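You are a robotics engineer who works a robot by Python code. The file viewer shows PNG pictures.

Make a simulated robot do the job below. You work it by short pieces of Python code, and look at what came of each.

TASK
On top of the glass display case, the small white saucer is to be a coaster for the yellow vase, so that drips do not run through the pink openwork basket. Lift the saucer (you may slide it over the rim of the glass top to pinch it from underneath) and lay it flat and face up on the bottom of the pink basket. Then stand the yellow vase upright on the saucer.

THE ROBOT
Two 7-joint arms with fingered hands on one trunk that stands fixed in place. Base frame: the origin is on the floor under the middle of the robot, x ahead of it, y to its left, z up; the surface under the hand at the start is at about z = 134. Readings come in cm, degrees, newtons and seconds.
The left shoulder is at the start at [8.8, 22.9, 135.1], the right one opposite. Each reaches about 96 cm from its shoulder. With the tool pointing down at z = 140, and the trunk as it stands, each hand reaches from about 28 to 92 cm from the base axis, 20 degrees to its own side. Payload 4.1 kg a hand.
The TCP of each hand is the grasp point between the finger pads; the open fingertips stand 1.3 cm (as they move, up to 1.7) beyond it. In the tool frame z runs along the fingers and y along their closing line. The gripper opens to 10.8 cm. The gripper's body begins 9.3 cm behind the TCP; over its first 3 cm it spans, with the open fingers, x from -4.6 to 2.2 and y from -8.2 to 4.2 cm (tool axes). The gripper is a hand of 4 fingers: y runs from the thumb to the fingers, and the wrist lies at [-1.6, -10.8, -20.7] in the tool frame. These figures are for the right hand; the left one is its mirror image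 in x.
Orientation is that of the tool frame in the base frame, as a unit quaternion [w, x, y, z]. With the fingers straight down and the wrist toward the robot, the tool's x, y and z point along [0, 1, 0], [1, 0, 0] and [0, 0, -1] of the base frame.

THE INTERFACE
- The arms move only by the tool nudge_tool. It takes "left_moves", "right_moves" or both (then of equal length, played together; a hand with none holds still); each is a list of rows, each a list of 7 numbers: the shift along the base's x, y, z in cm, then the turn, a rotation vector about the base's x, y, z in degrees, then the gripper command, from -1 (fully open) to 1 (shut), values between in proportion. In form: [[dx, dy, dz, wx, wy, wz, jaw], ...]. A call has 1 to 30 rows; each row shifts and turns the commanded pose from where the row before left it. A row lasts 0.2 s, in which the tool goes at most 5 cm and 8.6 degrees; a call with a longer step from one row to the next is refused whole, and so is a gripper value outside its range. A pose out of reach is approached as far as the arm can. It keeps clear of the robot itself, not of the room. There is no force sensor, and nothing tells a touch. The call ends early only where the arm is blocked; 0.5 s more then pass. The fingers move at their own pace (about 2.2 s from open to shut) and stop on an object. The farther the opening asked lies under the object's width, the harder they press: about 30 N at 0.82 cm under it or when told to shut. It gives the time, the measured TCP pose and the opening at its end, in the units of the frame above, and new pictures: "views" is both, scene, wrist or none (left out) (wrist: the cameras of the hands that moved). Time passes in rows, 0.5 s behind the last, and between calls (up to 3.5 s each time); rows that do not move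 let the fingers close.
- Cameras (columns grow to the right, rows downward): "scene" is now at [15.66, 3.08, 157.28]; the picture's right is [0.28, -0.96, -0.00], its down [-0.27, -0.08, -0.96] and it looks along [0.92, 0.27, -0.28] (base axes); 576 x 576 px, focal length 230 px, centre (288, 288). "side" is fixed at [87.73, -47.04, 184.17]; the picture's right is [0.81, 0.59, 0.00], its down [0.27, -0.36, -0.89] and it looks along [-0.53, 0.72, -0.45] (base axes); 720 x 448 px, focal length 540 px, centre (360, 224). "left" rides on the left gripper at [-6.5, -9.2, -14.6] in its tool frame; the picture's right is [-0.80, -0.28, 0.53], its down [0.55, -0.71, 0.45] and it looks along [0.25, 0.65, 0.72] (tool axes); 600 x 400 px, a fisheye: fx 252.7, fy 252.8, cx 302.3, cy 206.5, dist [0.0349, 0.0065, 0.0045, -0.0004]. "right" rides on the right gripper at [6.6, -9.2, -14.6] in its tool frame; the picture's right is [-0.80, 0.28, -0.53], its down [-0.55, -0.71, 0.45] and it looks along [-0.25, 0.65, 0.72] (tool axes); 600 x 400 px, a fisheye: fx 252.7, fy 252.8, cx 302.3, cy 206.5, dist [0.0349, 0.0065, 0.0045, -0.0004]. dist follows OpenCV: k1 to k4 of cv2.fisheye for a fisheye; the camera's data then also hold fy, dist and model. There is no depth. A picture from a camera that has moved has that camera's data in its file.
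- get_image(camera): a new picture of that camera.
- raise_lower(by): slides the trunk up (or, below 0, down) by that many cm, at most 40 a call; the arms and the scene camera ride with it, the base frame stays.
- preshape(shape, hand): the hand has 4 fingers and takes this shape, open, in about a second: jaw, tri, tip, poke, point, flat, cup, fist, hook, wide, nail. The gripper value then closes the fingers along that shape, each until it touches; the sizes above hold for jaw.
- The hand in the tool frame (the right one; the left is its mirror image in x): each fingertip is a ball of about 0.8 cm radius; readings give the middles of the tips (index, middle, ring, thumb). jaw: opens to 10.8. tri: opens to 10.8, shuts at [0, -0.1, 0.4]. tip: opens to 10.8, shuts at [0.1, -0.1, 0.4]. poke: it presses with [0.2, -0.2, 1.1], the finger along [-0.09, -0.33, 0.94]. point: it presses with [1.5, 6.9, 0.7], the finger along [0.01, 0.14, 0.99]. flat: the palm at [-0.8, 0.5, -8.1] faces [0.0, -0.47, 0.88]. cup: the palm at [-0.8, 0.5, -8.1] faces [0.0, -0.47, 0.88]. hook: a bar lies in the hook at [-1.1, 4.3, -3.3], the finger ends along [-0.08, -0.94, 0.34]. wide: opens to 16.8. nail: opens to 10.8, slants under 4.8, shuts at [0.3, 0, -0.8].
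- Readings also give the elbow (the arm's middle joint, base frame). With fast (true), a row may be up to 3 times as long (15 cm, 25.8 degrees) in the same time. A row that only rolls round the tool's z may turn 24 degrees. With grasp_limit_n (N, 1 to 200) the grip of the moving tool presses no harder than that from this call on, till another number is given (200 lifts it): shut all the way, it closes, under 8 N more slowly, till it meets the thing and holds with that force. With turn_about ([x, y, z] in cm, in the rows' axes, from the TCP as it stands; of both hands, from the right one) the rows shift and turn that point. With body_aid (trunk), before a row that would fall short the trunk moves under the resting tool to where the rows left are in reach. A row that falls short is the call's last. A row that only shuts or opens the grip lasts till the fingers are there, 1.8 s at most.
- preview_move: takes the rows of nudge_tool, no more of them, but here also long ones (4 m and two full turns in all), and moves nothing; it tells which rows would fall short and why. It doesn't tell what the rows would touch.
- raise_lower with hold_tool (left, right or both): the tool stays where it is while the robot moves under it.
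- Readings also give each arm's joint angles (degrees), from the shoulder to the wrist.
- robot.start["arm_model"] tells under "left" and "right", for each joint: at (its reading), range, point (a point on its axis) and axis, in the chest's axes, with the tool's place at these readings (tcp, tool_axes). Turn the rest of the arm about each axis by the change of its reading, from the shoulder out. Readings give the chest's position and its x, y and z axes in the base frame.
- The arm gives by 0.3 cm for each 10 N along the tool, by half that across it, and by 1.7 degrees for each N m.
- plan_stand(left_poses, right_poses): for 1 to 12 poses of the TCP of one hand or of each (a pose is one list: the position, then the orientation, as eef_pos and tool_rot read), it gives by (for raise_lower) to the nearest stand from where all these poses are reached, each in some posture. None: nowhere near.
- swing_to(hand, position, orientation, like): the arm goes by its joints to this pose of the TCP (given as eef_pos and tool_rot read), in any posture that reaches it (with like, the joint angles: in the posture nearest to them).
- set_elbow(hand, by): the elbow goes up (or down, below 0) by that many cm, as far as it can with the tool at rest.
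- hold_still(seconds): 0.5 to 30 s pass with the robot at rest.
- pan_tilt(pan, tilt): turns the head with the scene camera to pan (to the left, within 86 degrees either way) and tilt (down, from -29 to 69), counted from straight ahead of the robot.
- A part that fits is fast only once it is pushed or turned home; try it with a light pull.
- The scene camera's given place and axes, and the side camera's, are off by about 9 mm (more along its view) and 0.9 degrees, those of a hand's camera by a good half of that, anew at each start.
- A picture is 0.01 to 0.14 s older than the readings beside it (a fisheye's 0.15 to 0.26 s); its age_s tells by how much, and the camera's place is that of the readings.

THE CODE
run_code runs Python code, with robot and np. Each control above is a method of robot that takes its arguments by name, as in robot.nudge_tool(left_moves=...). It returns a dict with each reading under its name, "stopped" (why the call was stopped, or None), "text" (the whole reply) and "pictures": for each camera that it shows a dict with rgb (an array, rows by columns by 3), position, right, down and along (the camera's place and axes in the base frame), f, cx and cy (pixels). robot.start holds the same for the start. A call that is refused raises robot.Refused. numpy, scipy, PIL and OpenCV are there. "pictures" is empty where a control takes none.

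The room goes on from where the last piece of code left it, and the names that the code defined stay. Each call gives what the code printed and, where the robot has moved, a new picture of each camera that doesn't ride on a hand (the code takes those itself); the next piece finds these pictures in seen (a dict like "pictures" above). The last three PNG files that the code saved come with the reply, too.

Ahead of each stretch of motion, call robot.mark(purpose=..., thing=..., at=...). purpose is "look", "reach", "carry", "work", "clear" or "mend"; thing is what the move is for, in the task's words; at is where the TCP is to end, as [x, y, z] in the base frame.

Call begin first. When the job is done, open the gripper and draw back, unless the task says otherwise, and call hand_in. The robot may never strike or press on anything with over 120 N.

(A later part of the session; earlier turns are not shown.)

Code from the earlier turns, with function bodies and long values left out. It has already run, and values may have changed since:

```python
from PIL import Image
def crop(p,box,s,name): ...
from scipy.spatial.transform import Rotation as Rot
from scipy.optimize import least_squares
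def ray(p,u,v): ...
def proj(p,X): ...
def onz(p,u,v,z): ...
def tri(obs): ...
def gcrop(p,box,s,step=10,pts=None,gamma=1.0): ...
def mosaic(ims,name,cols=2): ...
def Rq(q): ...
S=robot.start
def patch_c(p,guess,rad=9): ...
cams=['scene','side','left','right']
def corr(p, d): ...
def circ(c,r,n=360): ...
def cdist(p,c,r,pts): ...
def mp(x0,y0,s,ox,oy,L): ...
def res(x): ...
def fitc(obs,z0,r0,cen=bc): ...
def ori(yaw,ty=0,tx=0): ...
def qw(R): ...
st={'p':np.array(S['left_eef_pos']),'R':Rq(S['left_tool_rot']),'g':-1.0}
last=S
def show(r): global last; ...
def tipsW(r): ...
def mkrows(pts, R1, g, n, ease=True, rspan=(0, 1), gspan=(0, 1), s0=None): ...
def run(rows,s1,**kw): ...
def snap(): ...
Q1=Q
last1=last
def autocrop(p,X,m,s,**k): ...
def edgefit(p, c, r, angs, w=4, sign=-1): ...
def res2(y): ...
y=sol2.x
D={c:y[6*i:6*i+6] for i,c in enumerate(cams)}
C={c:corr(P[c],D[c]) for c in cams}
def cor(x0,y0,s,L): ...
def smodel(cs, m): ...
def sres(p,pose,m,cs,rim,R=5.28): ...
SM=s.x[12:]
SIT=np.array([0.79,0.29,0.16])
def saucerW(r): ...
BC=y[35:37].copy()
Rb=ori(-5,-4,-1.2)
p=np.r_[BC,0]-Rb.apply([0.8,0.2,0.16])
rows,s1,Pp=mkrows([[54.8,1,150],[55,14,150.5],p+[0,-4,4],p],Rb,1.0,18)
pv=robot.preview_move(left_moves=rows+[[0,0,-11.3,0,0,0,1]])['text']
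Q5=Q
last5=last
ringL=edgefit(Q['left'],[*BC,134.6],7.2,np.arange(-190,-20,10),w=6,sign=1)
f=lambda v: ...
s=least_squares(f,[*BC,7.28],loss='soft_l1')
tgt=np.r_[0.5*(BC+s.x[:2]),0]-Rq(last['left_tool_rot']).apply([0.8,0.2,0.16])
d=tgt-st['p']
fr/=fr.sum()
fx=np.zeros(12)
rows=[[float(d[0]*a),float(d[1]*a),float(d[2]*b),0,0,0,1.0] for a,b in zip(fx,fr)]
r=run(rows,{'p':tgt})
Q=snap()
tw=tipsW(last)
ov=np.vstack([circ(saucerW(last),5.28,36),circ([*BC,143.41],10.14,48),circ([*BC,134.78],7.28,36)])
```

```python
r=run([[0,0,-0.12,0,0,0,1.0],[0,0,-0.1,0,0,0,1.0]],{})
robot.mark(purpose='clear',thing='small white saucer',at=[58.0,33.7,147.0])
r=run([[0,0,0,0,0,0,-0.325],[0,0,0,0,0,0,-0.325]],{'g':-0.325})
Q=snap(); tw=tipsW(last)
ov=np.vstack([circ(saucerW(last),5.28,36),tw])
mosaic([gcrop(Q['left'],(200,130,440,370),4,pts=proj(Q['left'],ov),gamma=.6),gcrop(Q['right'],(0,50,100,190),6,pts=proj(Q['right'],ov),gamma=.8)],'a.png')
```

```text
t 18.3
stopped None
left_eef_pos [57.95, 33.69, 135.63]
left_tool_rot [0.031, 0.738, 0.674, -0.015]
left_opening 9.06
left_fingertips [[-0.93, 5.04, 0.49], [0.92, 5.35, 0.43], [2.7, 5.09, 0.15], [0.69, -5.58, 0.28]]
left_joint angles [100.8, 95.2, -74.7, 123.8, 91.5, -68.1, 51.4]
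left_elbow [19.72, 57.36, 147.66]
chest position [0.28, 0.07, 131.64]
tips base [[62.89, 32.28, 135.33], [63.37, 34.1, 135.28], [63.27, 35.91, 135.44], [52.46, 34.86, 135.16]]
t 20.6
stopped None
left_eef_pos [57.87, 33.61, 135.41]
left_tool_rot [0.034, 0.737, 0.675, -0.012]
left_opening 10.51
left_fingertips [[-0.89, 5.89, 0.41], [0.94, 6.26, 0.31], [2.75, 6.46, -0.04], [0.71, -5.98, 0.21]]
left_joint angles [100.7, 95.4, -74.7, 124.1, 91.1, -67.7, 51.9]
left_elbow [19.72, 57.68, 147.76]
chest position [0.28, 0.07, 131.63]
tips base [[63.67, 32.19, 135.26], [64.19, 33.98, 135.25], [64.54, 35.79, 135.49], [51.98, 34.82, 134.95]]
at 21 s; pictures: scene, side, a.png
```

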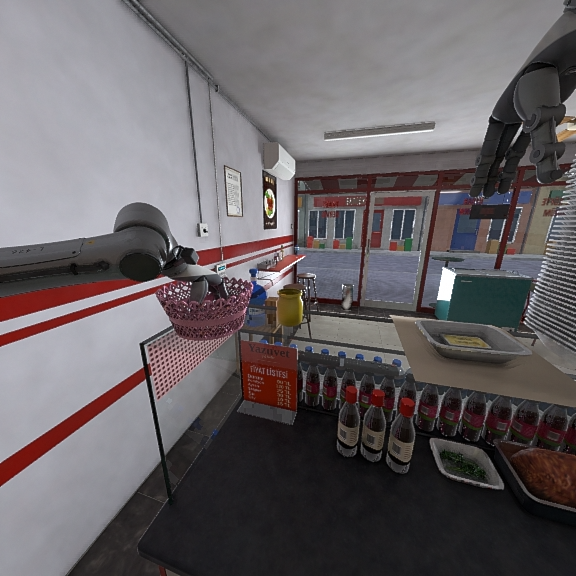

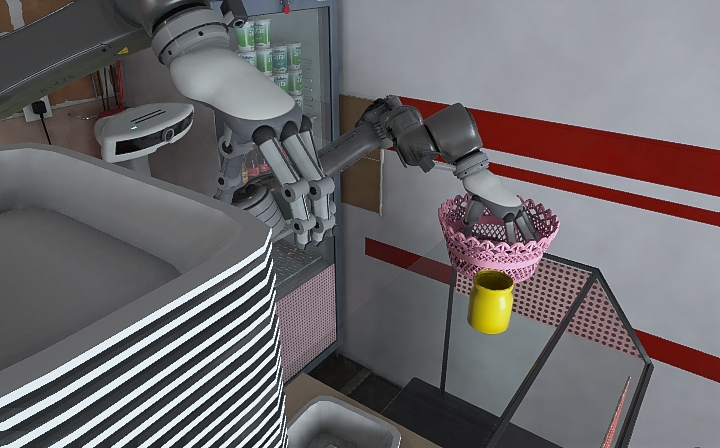

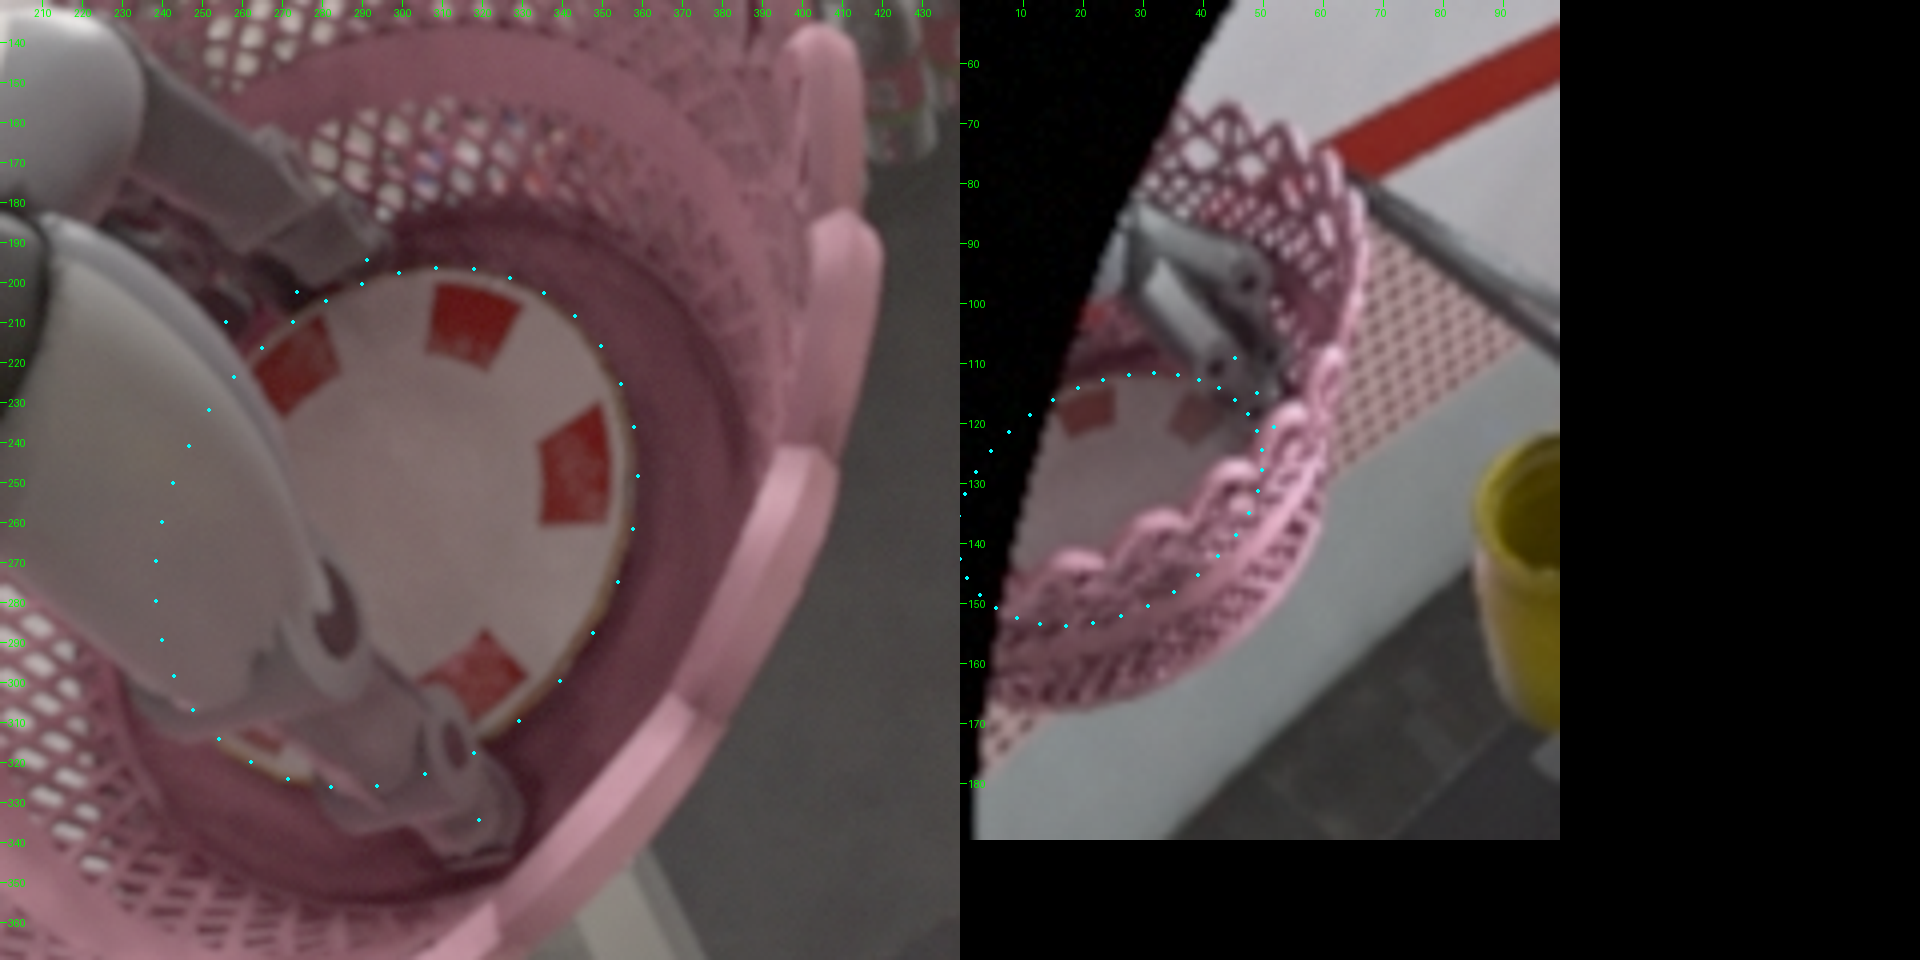

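```python
S6=saucerW(last)
r=run([[0,0,dz,0,0,0,-0.33] for dz in (0.25,0.3,0.45,0.6,0.6)],{'g':-0.33})
Q=snap(); tw=tipsW(last)
ov=np.vstack([circ(S6,5.28,36),tw])
mosaic([gcrop(Q['left'],(200,130,440,370),4,pts=proj(Q['left'],ov),gamma=.6),gcrop(Q['right'],(0,50,100,190),6,pts=proj(Q['right'],ov),gamma=.8)],'a.png')
```

```text
t 22.2
stopped None
left_eef_pos [57.89, 33.61, 137.54]
left_tool_rot [0.032, 0.738, 0.674, -0.016]
left_opening 10.78
left_fingertips [[-0.84, 5.77, 0.56], [0.94, 6.2, 0.29], [2.71, 6.28, 0.01], [0.78, -6.87, -0.09]]
left_joint angles [102.3, 94.6, -73.2, 121.9, 93.7, -70.5, 50.4]
left_elbow [20.21, 57.24, 148.1]
chest position [0.41, -0.05, 131.62]
tips base [[63.57, 32.22, 137.19], [64.15, 33.97, 137.35], [64.39, 35.74, 137.51], [51.12, 35.01, 137.4]]
at 22 s; pictures: scene, side, a.png
```

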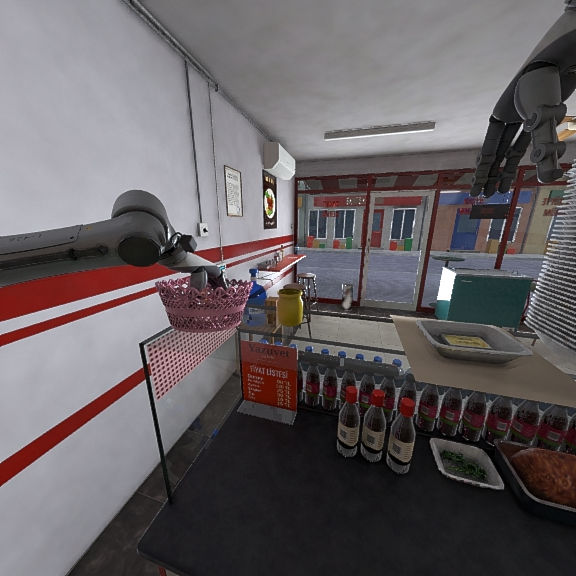

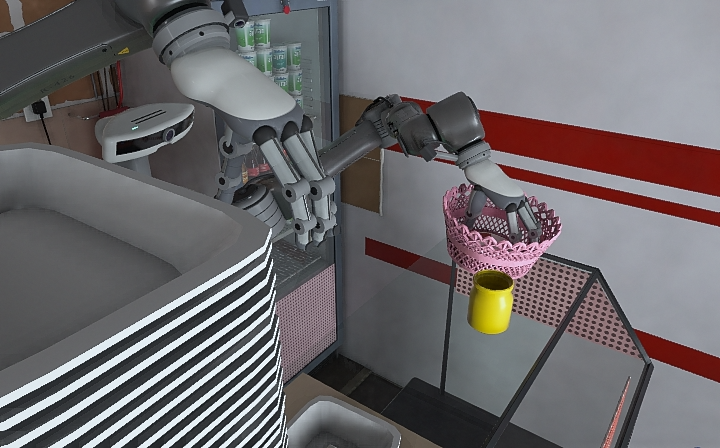

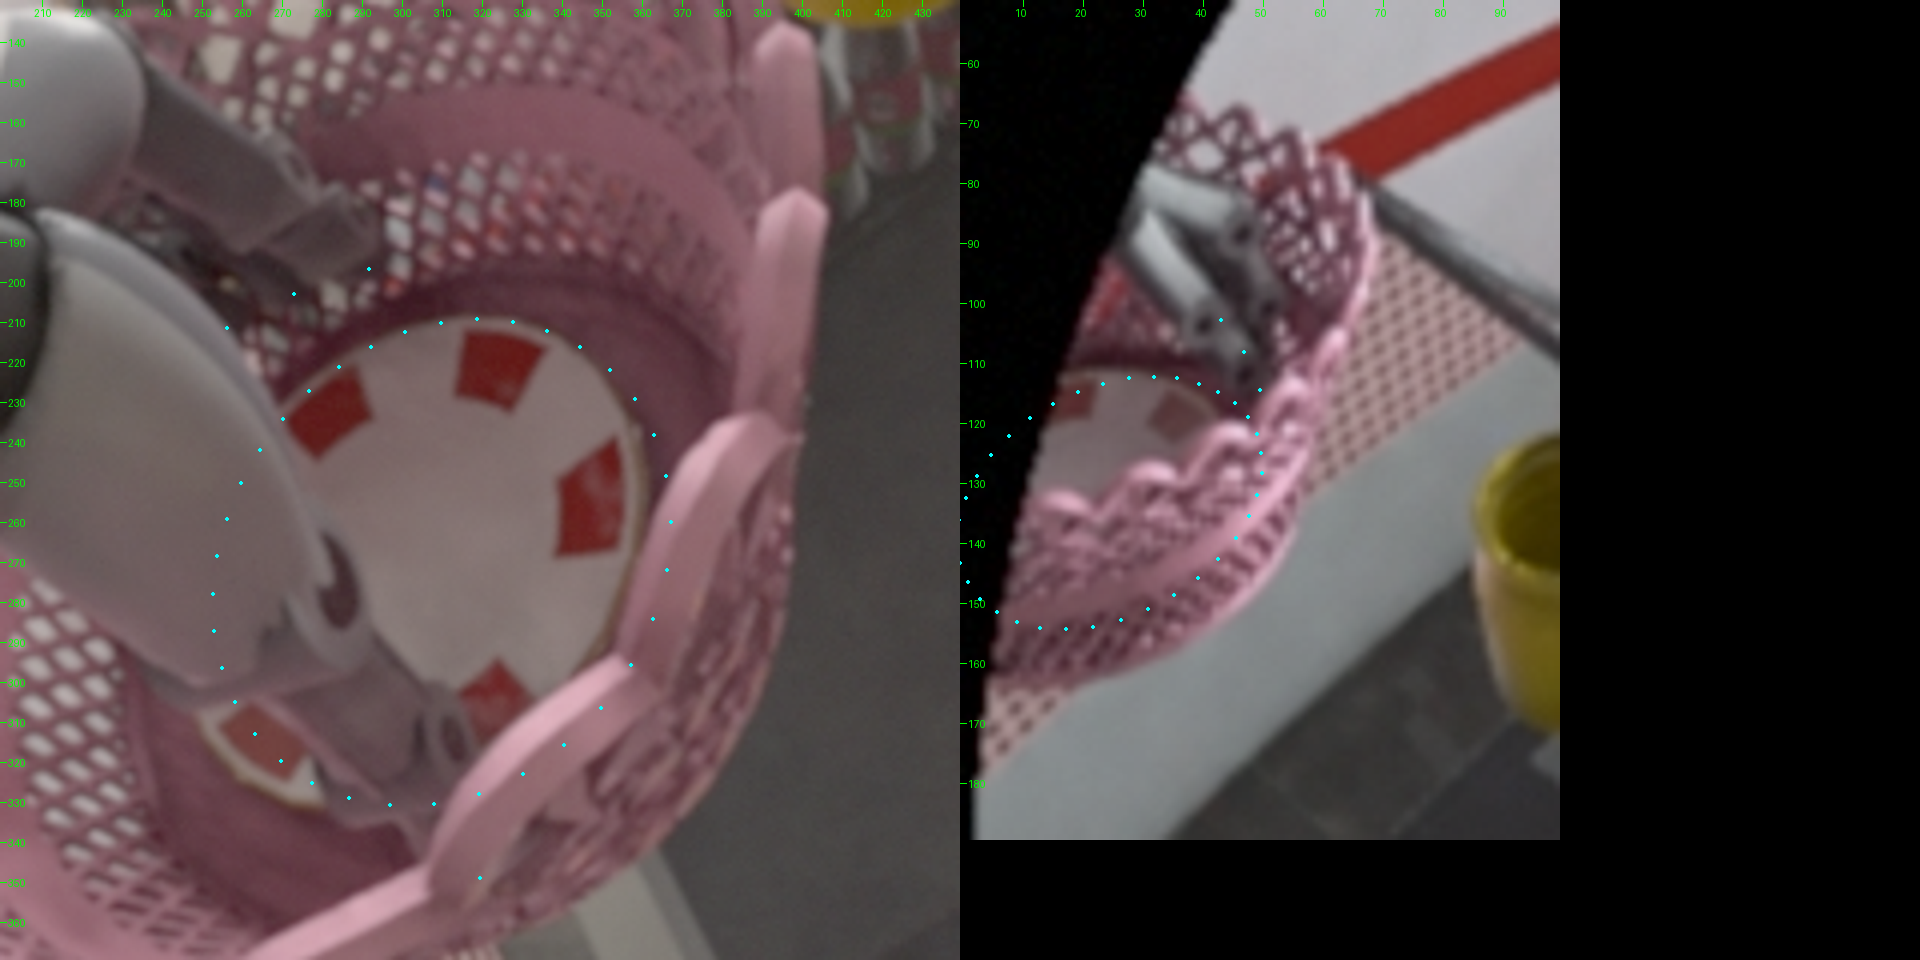

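```python
Q7=Q; last7=last
mosaic([gcrop(Q['scene'],(145,255,265,350),7,gamma=.7,pts=proj(Q['scene'],tw)),gcrop(Q['side'],(432,175,572,290),6,gamma=.8,pts=proj(Q['side'],tw))],'a.png')
Image.fromarray((255*(Q['left']['rgb']/255.)**.7).astype(np.uint8)).resize((1500,1000),Image.BICUBIC).save('b.png')
```

```text
at 22 s; pictures: a.png, b.png
```

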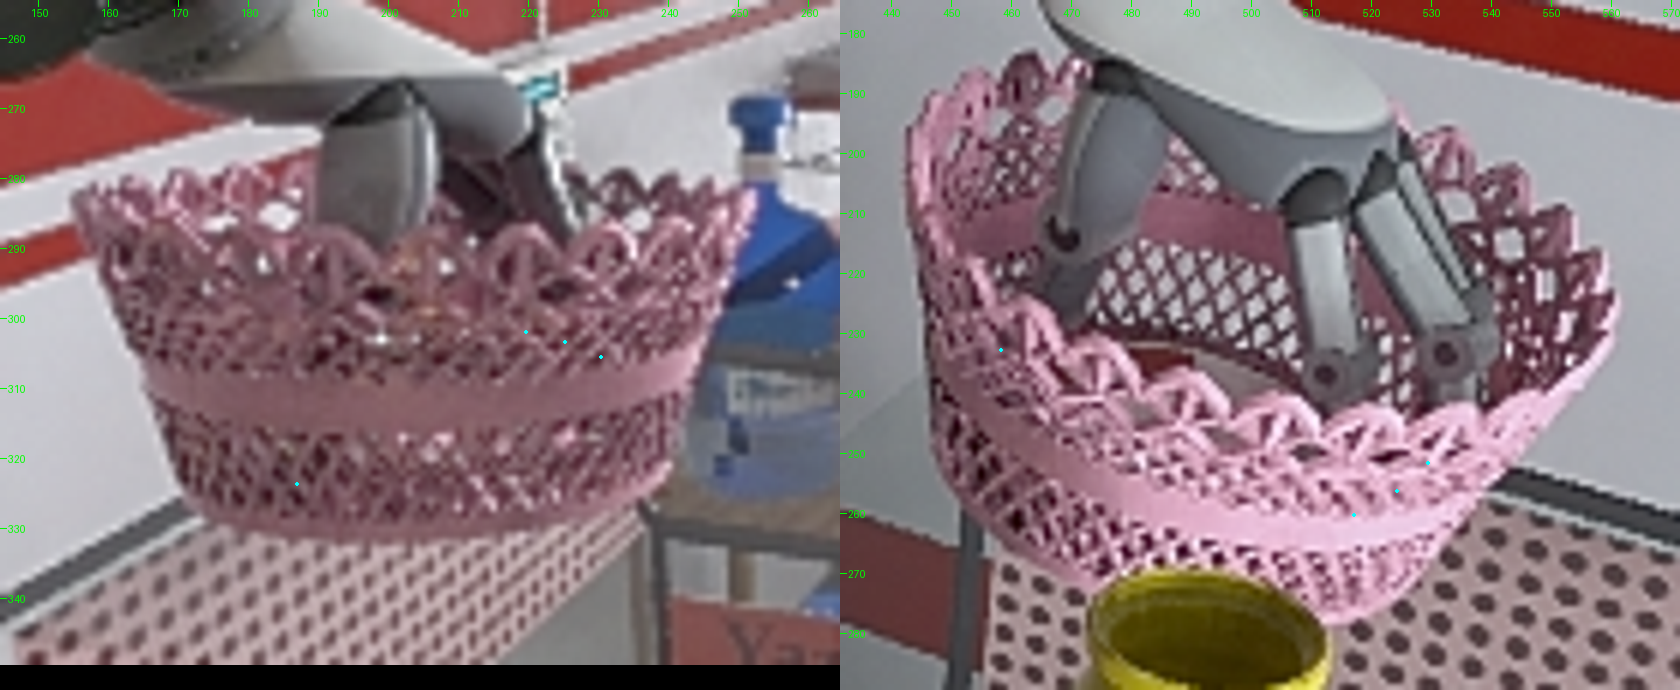

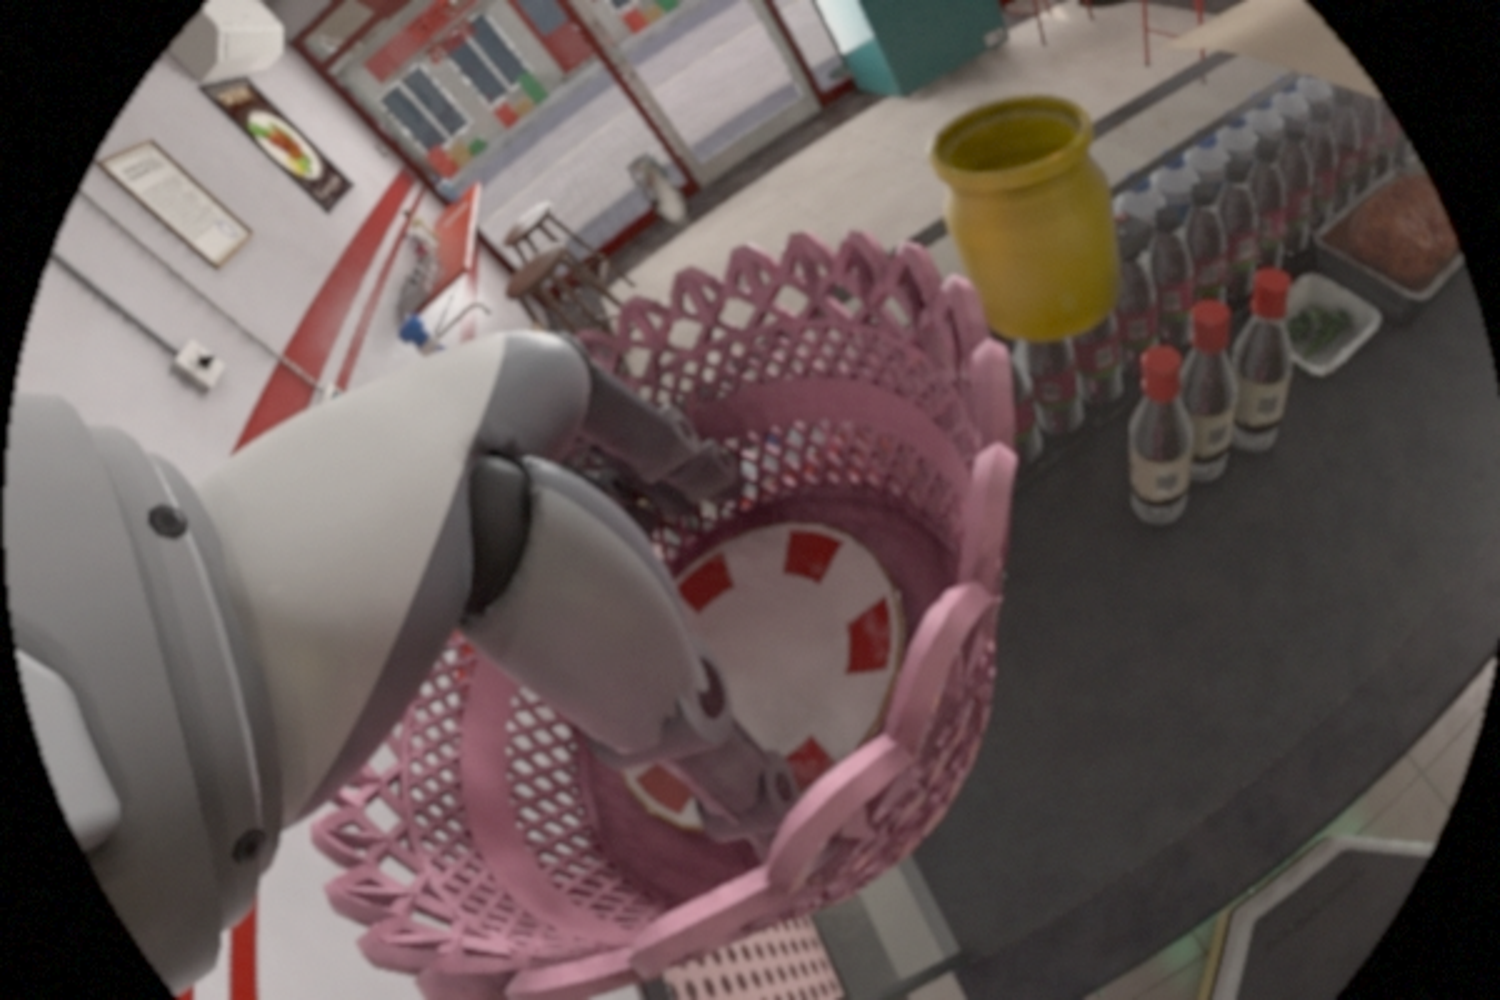

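```python
r=robot.get_image(camera='left'); print(r['text'][:900])
rb7={'scene':mp(145,255,7,0,0,[(75,205),(130,180),(185,170),(240,168),(620,172),(665,174),(705,182),(755,195),(675,222),(610,228),(522,224),(330,228)]),
'side':mp(432,175,6,840,0,[(905,135),(935,92),(975,70),(1022,53),(1075,57),(1453,126),(1510,163),(1560,203),(1597,252),(1618,305),(1453,403),(1370,405),(1280,393),(1192,367),(1108,335),(1030,298)]),
'left':[(a/2.5-.3,b/2.5-.3) for a,b in [(640,298),(695,268),(748,246),(803,233),(860,232),(913,245),(960,280),(992,342),(1000,448),(315,825),(328,890),(362,945)]]}
ob7={'scene':mp(145,255,7,0,0,[(205,515),(300,538),(400,543),(520,533),(620,508),(665,480)]),'side':mp(432,175,6,840,0,[(945,485),(1000,545),(1070,582),(1350,620),(1410,590)])}
def local(p,pose):
    Rr=Rot.from_rotvec([pose[3],pose[4],0],degrees=True); q=dict(p); Ri=Rr.inv(); q['position']=Ri.apply(p['position']-pose[:3])
    for k in('right','down','along'): q[k]=Ri.apply(p[k])
    return q
def f(v):
    return np.concatenate([cdist(local(Q7[c],v),[0,0,143.41-133.9],10.14,L)/(2 if c=='left' else 1) for c,L in rb7.items()]+[cdist(local(Q7[c],v),[0,0,.35],7.61,L) for c,L in ob7.items()])
s=least_squares(f,[*BC,134.8,0,8],loss='soft_l1'); print(s.x,np.sqrt((s.fun**2).mean()))
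Rr=Rot.from_rotvec([s.x[3],s.x[4],0],degrees=True)
tl=Rr.inv().apply(tipsW(last)-s.x[:3]); print('tips in basket',tl,np.linalg.norm(tl[:,:2],axis=1))
BP7=s.x
cor7=cor(200,130,4,[(5,1,1,283,425),(5,-1,1,358,363),(5,-1,0,374,416),(5,1,0,318,462),(4,1,1,463,329),(4,-1,1,549,348),(4,-1,0,512,414),(4,1,0,453,396),(3,1,1,616,435),(3,-1,1,623,546),(3,-1,0,554,559),(3,1,0,556,480),(2,1,0,498,657)])
rim7=mp(200,130,4,0,0,[(290,392),(380,335),(480,313),(560,330),(625,400),(645,500),(625,610),(580,672),(200,730),(240,782),(310,810)])
s2=least_squares(lambda v:sres(Q7['left'],v,SM,cor7,rim7),[58.3,34.5,136,0,8,62]); print('saucer',s2.x,np.sqrt((s2.fun**2).mean()),'in basket',Rr.inv().apply(s2.x[:3]-BP7[:3]))
```

```text
taken
[ 57.38  34.56 134.93  -1.34   8.32] 0.6386647964054598
tips in basket [[ 5.8  -2.41  3.07]
 [ 6.35 -0.66  3.36]
 [ 6.56  1.1   3.59]
 [-6.55  0.4   1.55]] [6.28 6.39 6.65 6.57]
saucer [ 57.82  34.45 136.71  -0.38   8.68  64.32] 0.5761811861693485 in basket [ 0.18 -0.15  1.82]
at 22 s; pictures: none, as the robot has not moved
```

```python
r=robot.get_image(camera='left'); print({k:v for k,v in r.items() if k!='pictures'})
print(robot.preview_move(left_moves=[[0,0,0,0,0,0,-0.33]])['text'])
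Q=snap()
for c in cams: print(c,np.abs(Q[c]['rgb'].astype(float)-Q7[c]['rgb']).mean(),Q[c]['position']-Q7[c]['position'])
mosaic([gcrop(Q['scene'],(160,295,220,340),14,gamma=.7),gcrop(Q['side'],(438,205,498,260),14,gamma=.8),gcrop(Q['left'],(260,280,345,365),9,gamma=.6),gcrop(Q['left'],(230,160,320,240),9,gamma=.6)],'a.png')
```

```text
{'stopped': None, 'text': 'taken', 'taken': ''}
every row is in reach
left fingertips at the last pose, as now bent (base frame): [[63.8, 32.4, 137.1], [64.3, 34.1, 137.1], [64.5, 35.9, 137.3], [51.2, 35.1, 137.3]]
scene 0.8163027665252057 [0. 0. 0.]
side 0.7998656580687831 [0. 0. 0.]
left 5.154411111111111 [0. 0. 0.]
right 2.691523611111111 [0. 0. 0.]
at 22 s; pictures: scene, side, a.png
```

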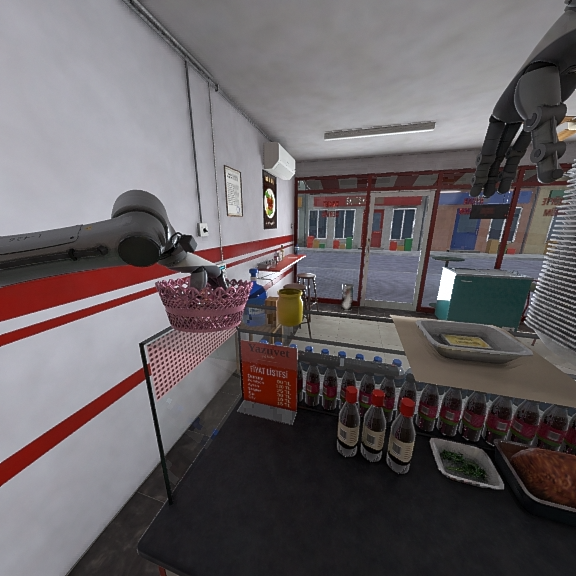

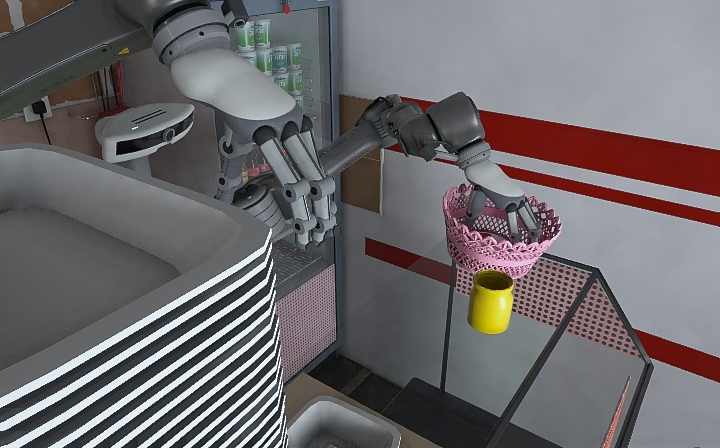

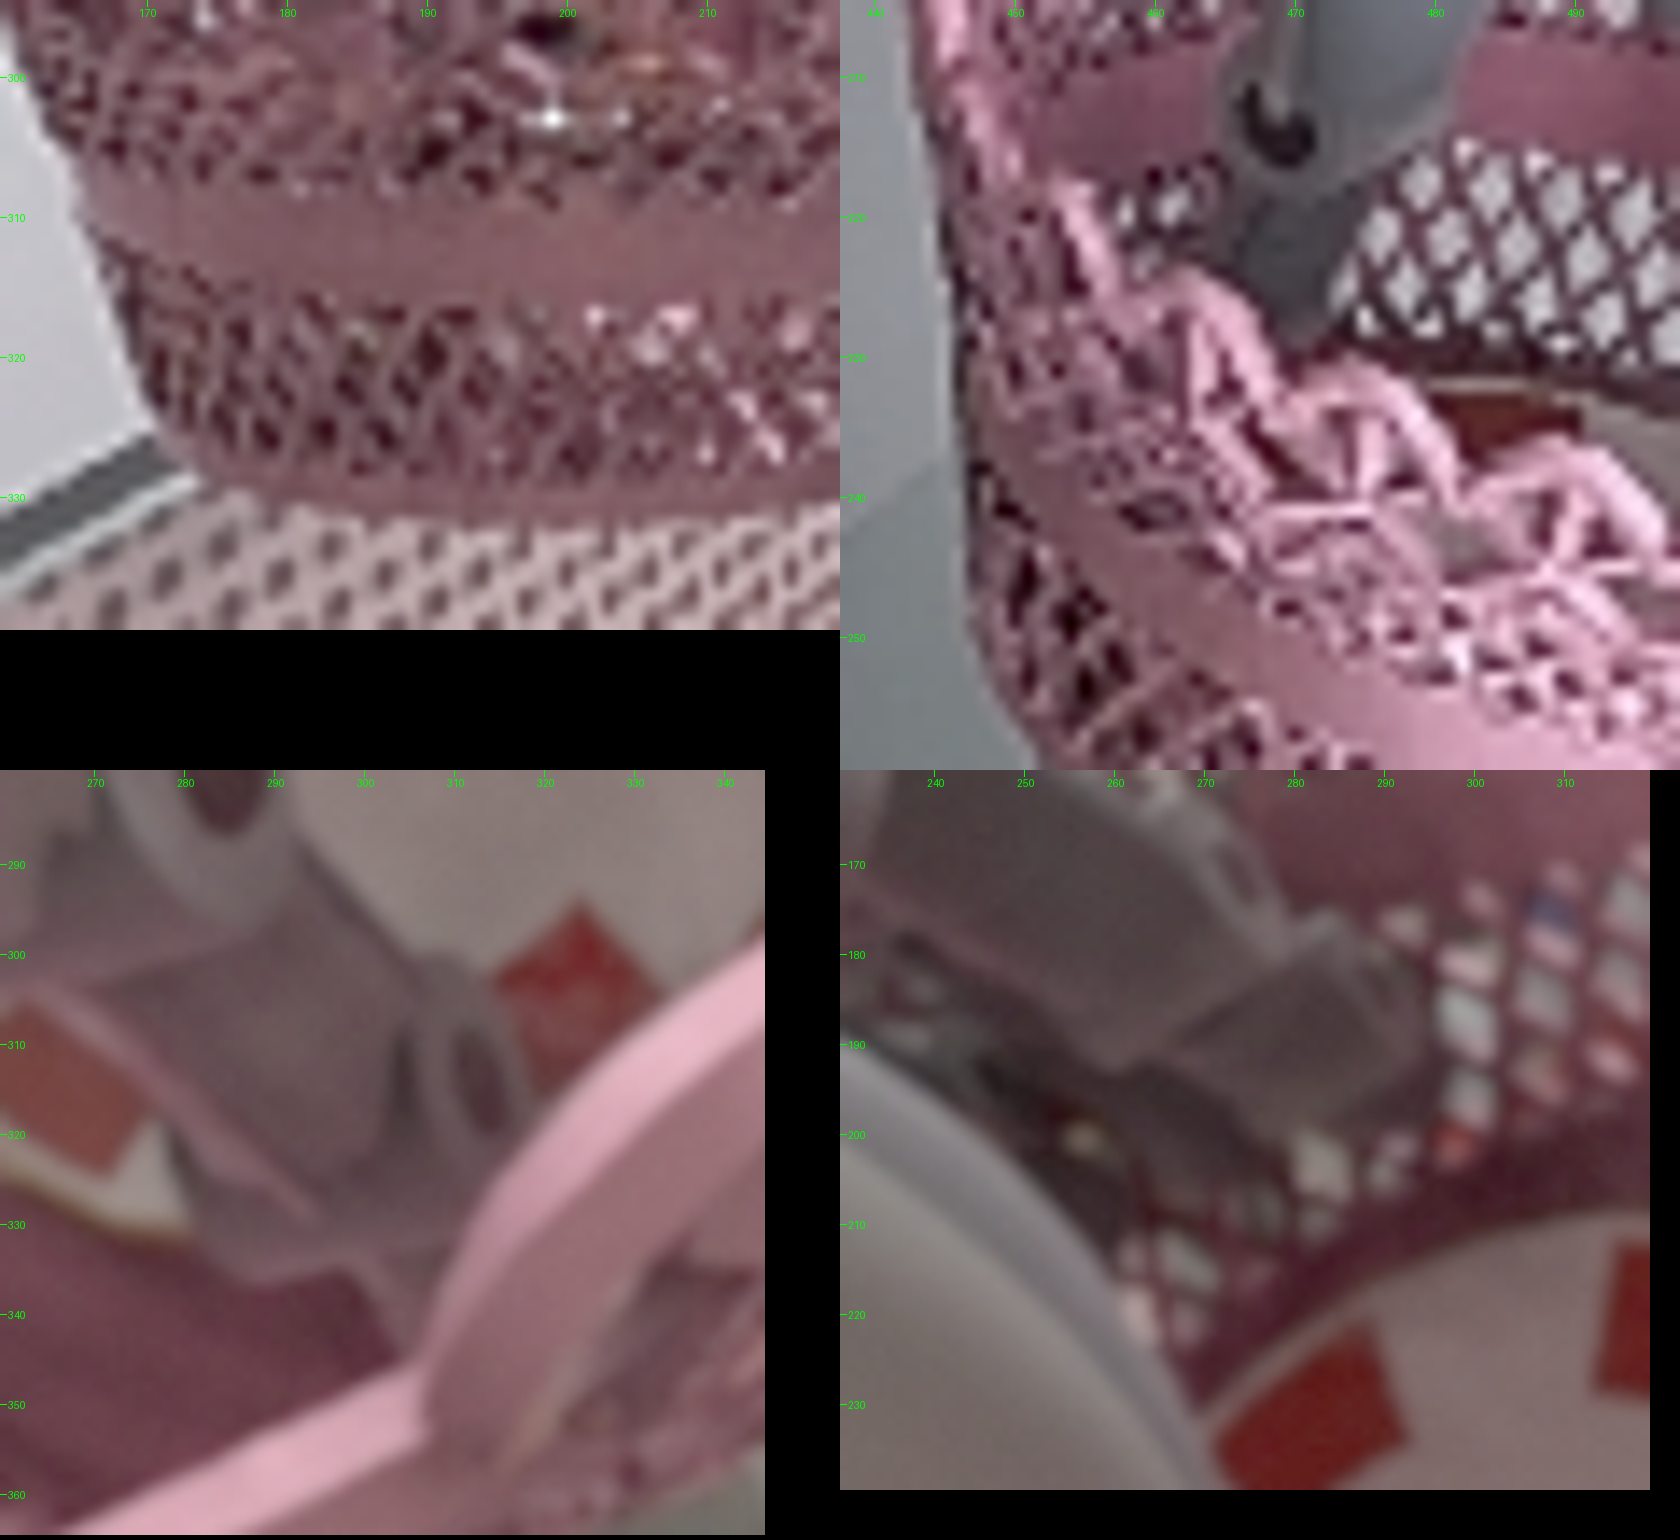

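```python
piv=np.array([64.45,35.7,133.9])-np.array(last['left_eef_pos'])
fr=np.array([.1,.18,.22,.2,.15,.1,.05])
rows=[[0,0,float(-0.2*a),float(1.34*a),float(-8.32*a),0,-0.33] for a in fr]
pv=robot.preview_move(left_moves=[[-0.46,-0.1,-1.25,1.34,-8.32,0,-0.33]])['text']; print(pv)
robot.mark(purpose='mend',thing='pink basket',at=[57.4,33.5,136.3])
r=run(rows,{},turn_about=[float(v) for v in piv])
Q=snap(); tw=tipsW(last)
ov=np.vstack([circ([*BC,143.41],10.14,48),circ([*BC,134.25],7.61,36),tw])
mosaic([autocrop(Q['scene'],ov,15,6,gamma=.8),autocrop(Q['side'],ov,15,5),gcrop(Q['left'],(200,130,440,370),3,pts=proj(Q['left'],tw),gamma=.6),gcrop(Q['right'],(0,50,100,190),5,pts=proj(Q['right'],ov),gamma=.8)],'a.png')
```

```text
every row is in reach
left fingertips at the last pose, as now bent (base frame): [[63.3, 32.3, 136.7], [63.8, 34.0, 136.7], [64.0, 35.8, 137.1], [50.8, 35.0, 135.1]]
t 24.1
stopped None
left_eef_pos [57.55, 33.52, 136.2]
left_tool_rot [0.073, 0.737, 0.671, 0.045]
left_opening 12.68
left_fingertips [[-0.81, 5.36, 0.63], [1.06, 5.9, 0.4], [2.75, 6.24, 0.01], [0.76, -6.77, -0.19]]
left_joint angles [98.8, 98.8, -73.7, 130.0, 82.1, -63.3, 56.2]
left_elbow [17.72, 58.26, 147.24]
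chest position [0.38, -0.06, 131.62]
tips base [[62.84, 32.2, 136.5], [63.51, 34.03, 136.76], [63.94, 35.7, 137.15], [50.95, 34.89, 135.23]]
at 24 s; pictures: scene, side, a.png
```

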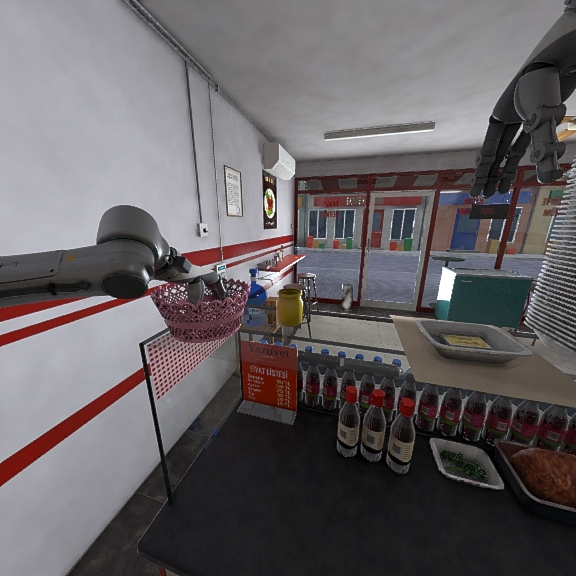

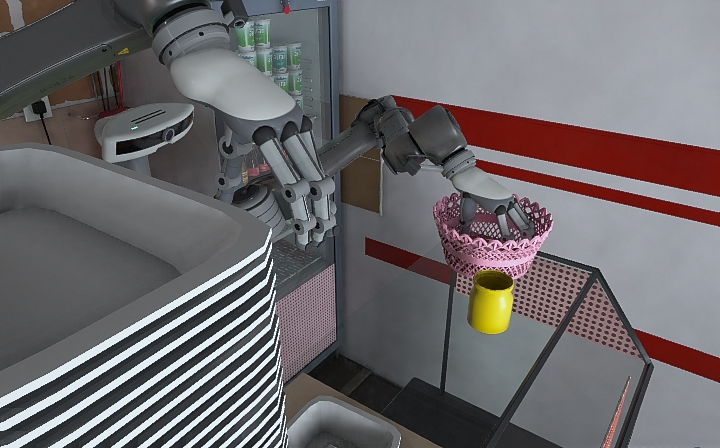

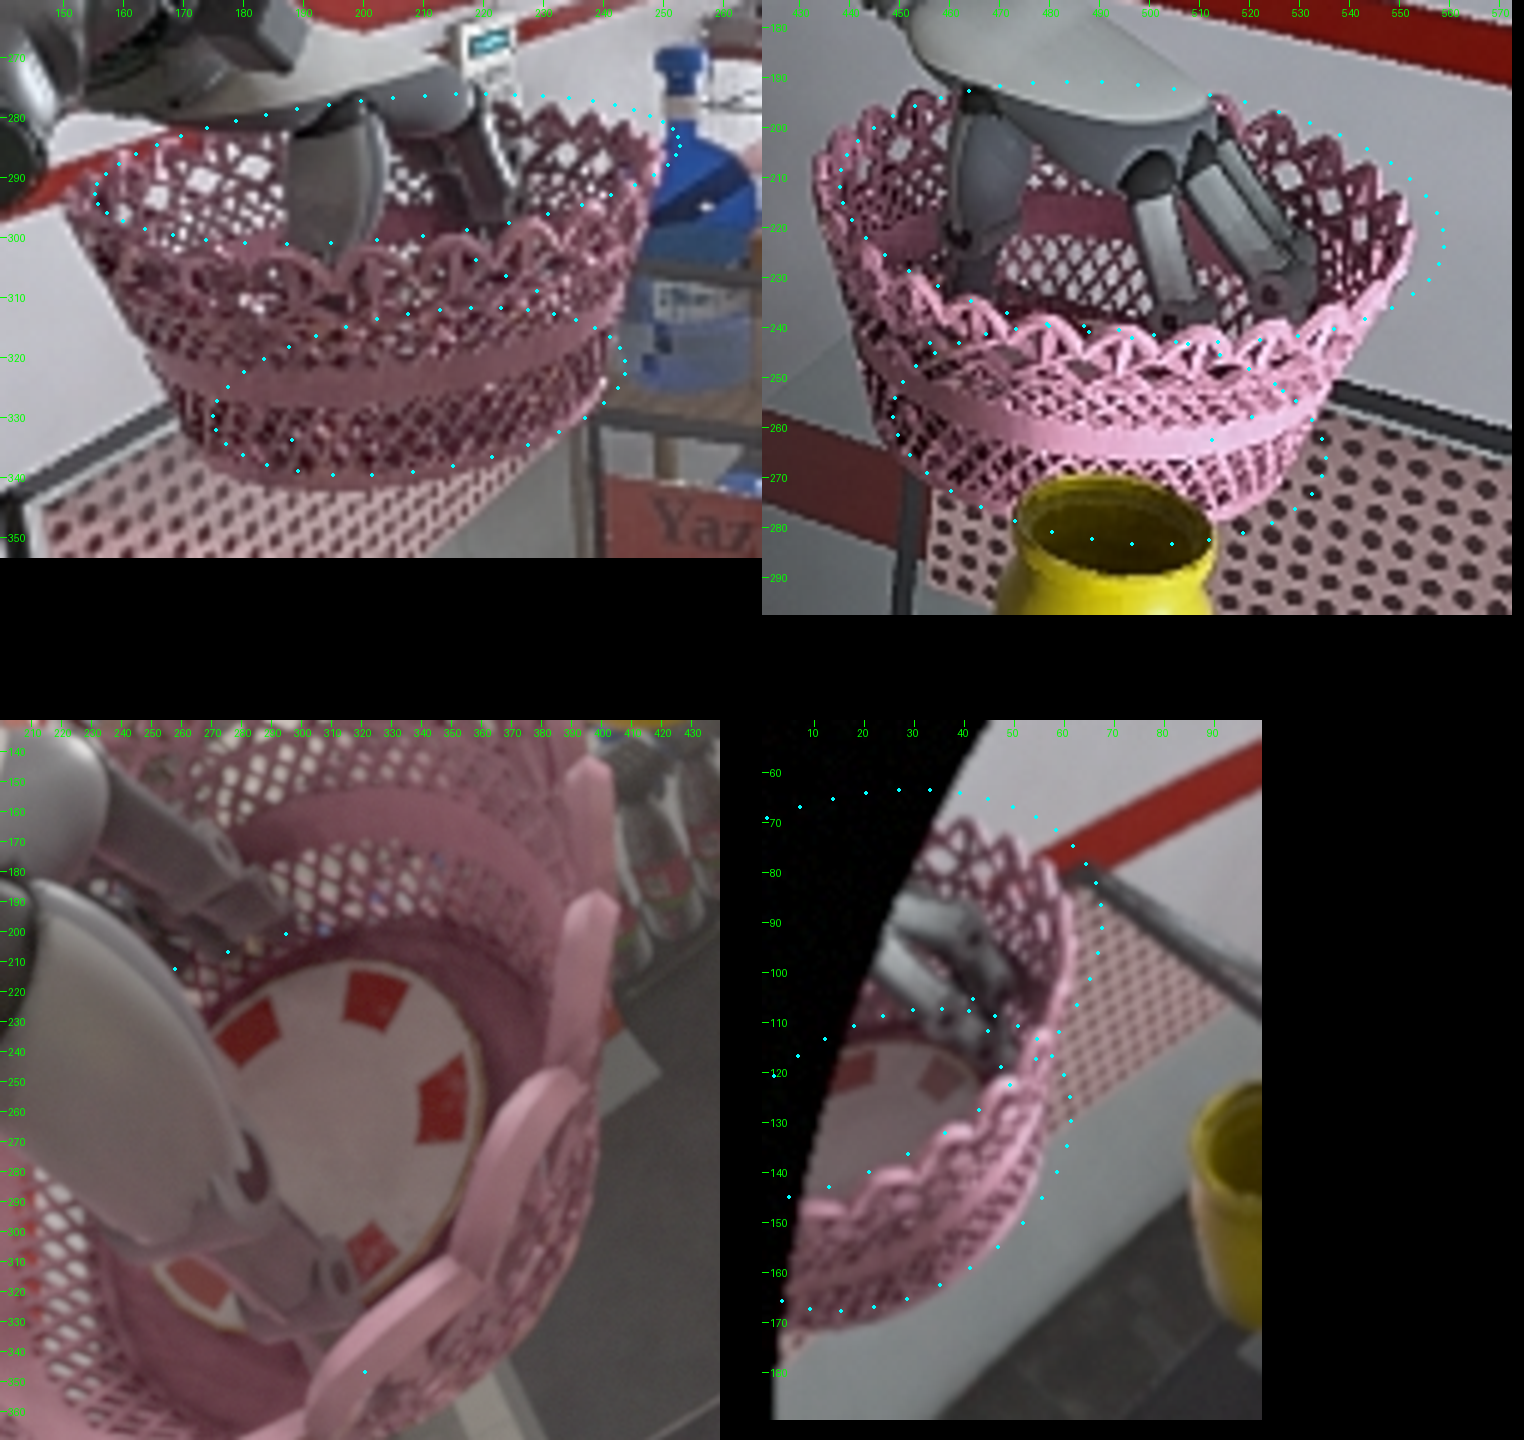

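```python
Q8=Q; last8=last
def avg(cam,n=4):
    ps=[robot.get_image(camera=cam)['pictures'][cam] for _ in range(n)]
    q=corr(ps[0],D[cam]); q['rgb']=np.mean([p_['rgb'] for p_ in ps],0).astype(np.uint8); return q
def enh(p,box,s,pts=None,green=False):
    a=p['rgb'].astype(float); sub=a[box[1]:box[3],box[0]:box[2]]
    lo,hi=np.percentile(sub,1),np.percentile(sub,90)
    q=dict(p); q['rgb']=(255*np.clip((a-lo)/(hi-lo),0,1)**.8).astype(np.uint8); return gcrop(q,box,s,pts=pts)
A=avg('left')
box=(235,150,315,230)
L=[(C['left'],S),(Q1['left'],last1),(Q5['left'],last5),(Q7['left'],last7),(A,last8)]
mosaic([enh(p_,box,7,pts=proj(p_,tipsW(r_))) for p_,r_ in L],'a.png',3)
box=(260,265,345,365)
mosaic([enh(p_,box,6,pts=proj(p_,tipsW(r_))) for p_,r_ in L],'b.png',3)
Ar=avg('right'); As=avg('side')
mosaic([enh(Ar,(10,75,70,135),13,pts=proj(Ar,tw)),enh(As,(490,200,550,270),12,pts=proj(As,tw))],'c.png')
```

```text
at 24 s; pictures: a.png, b.png, c.png
```

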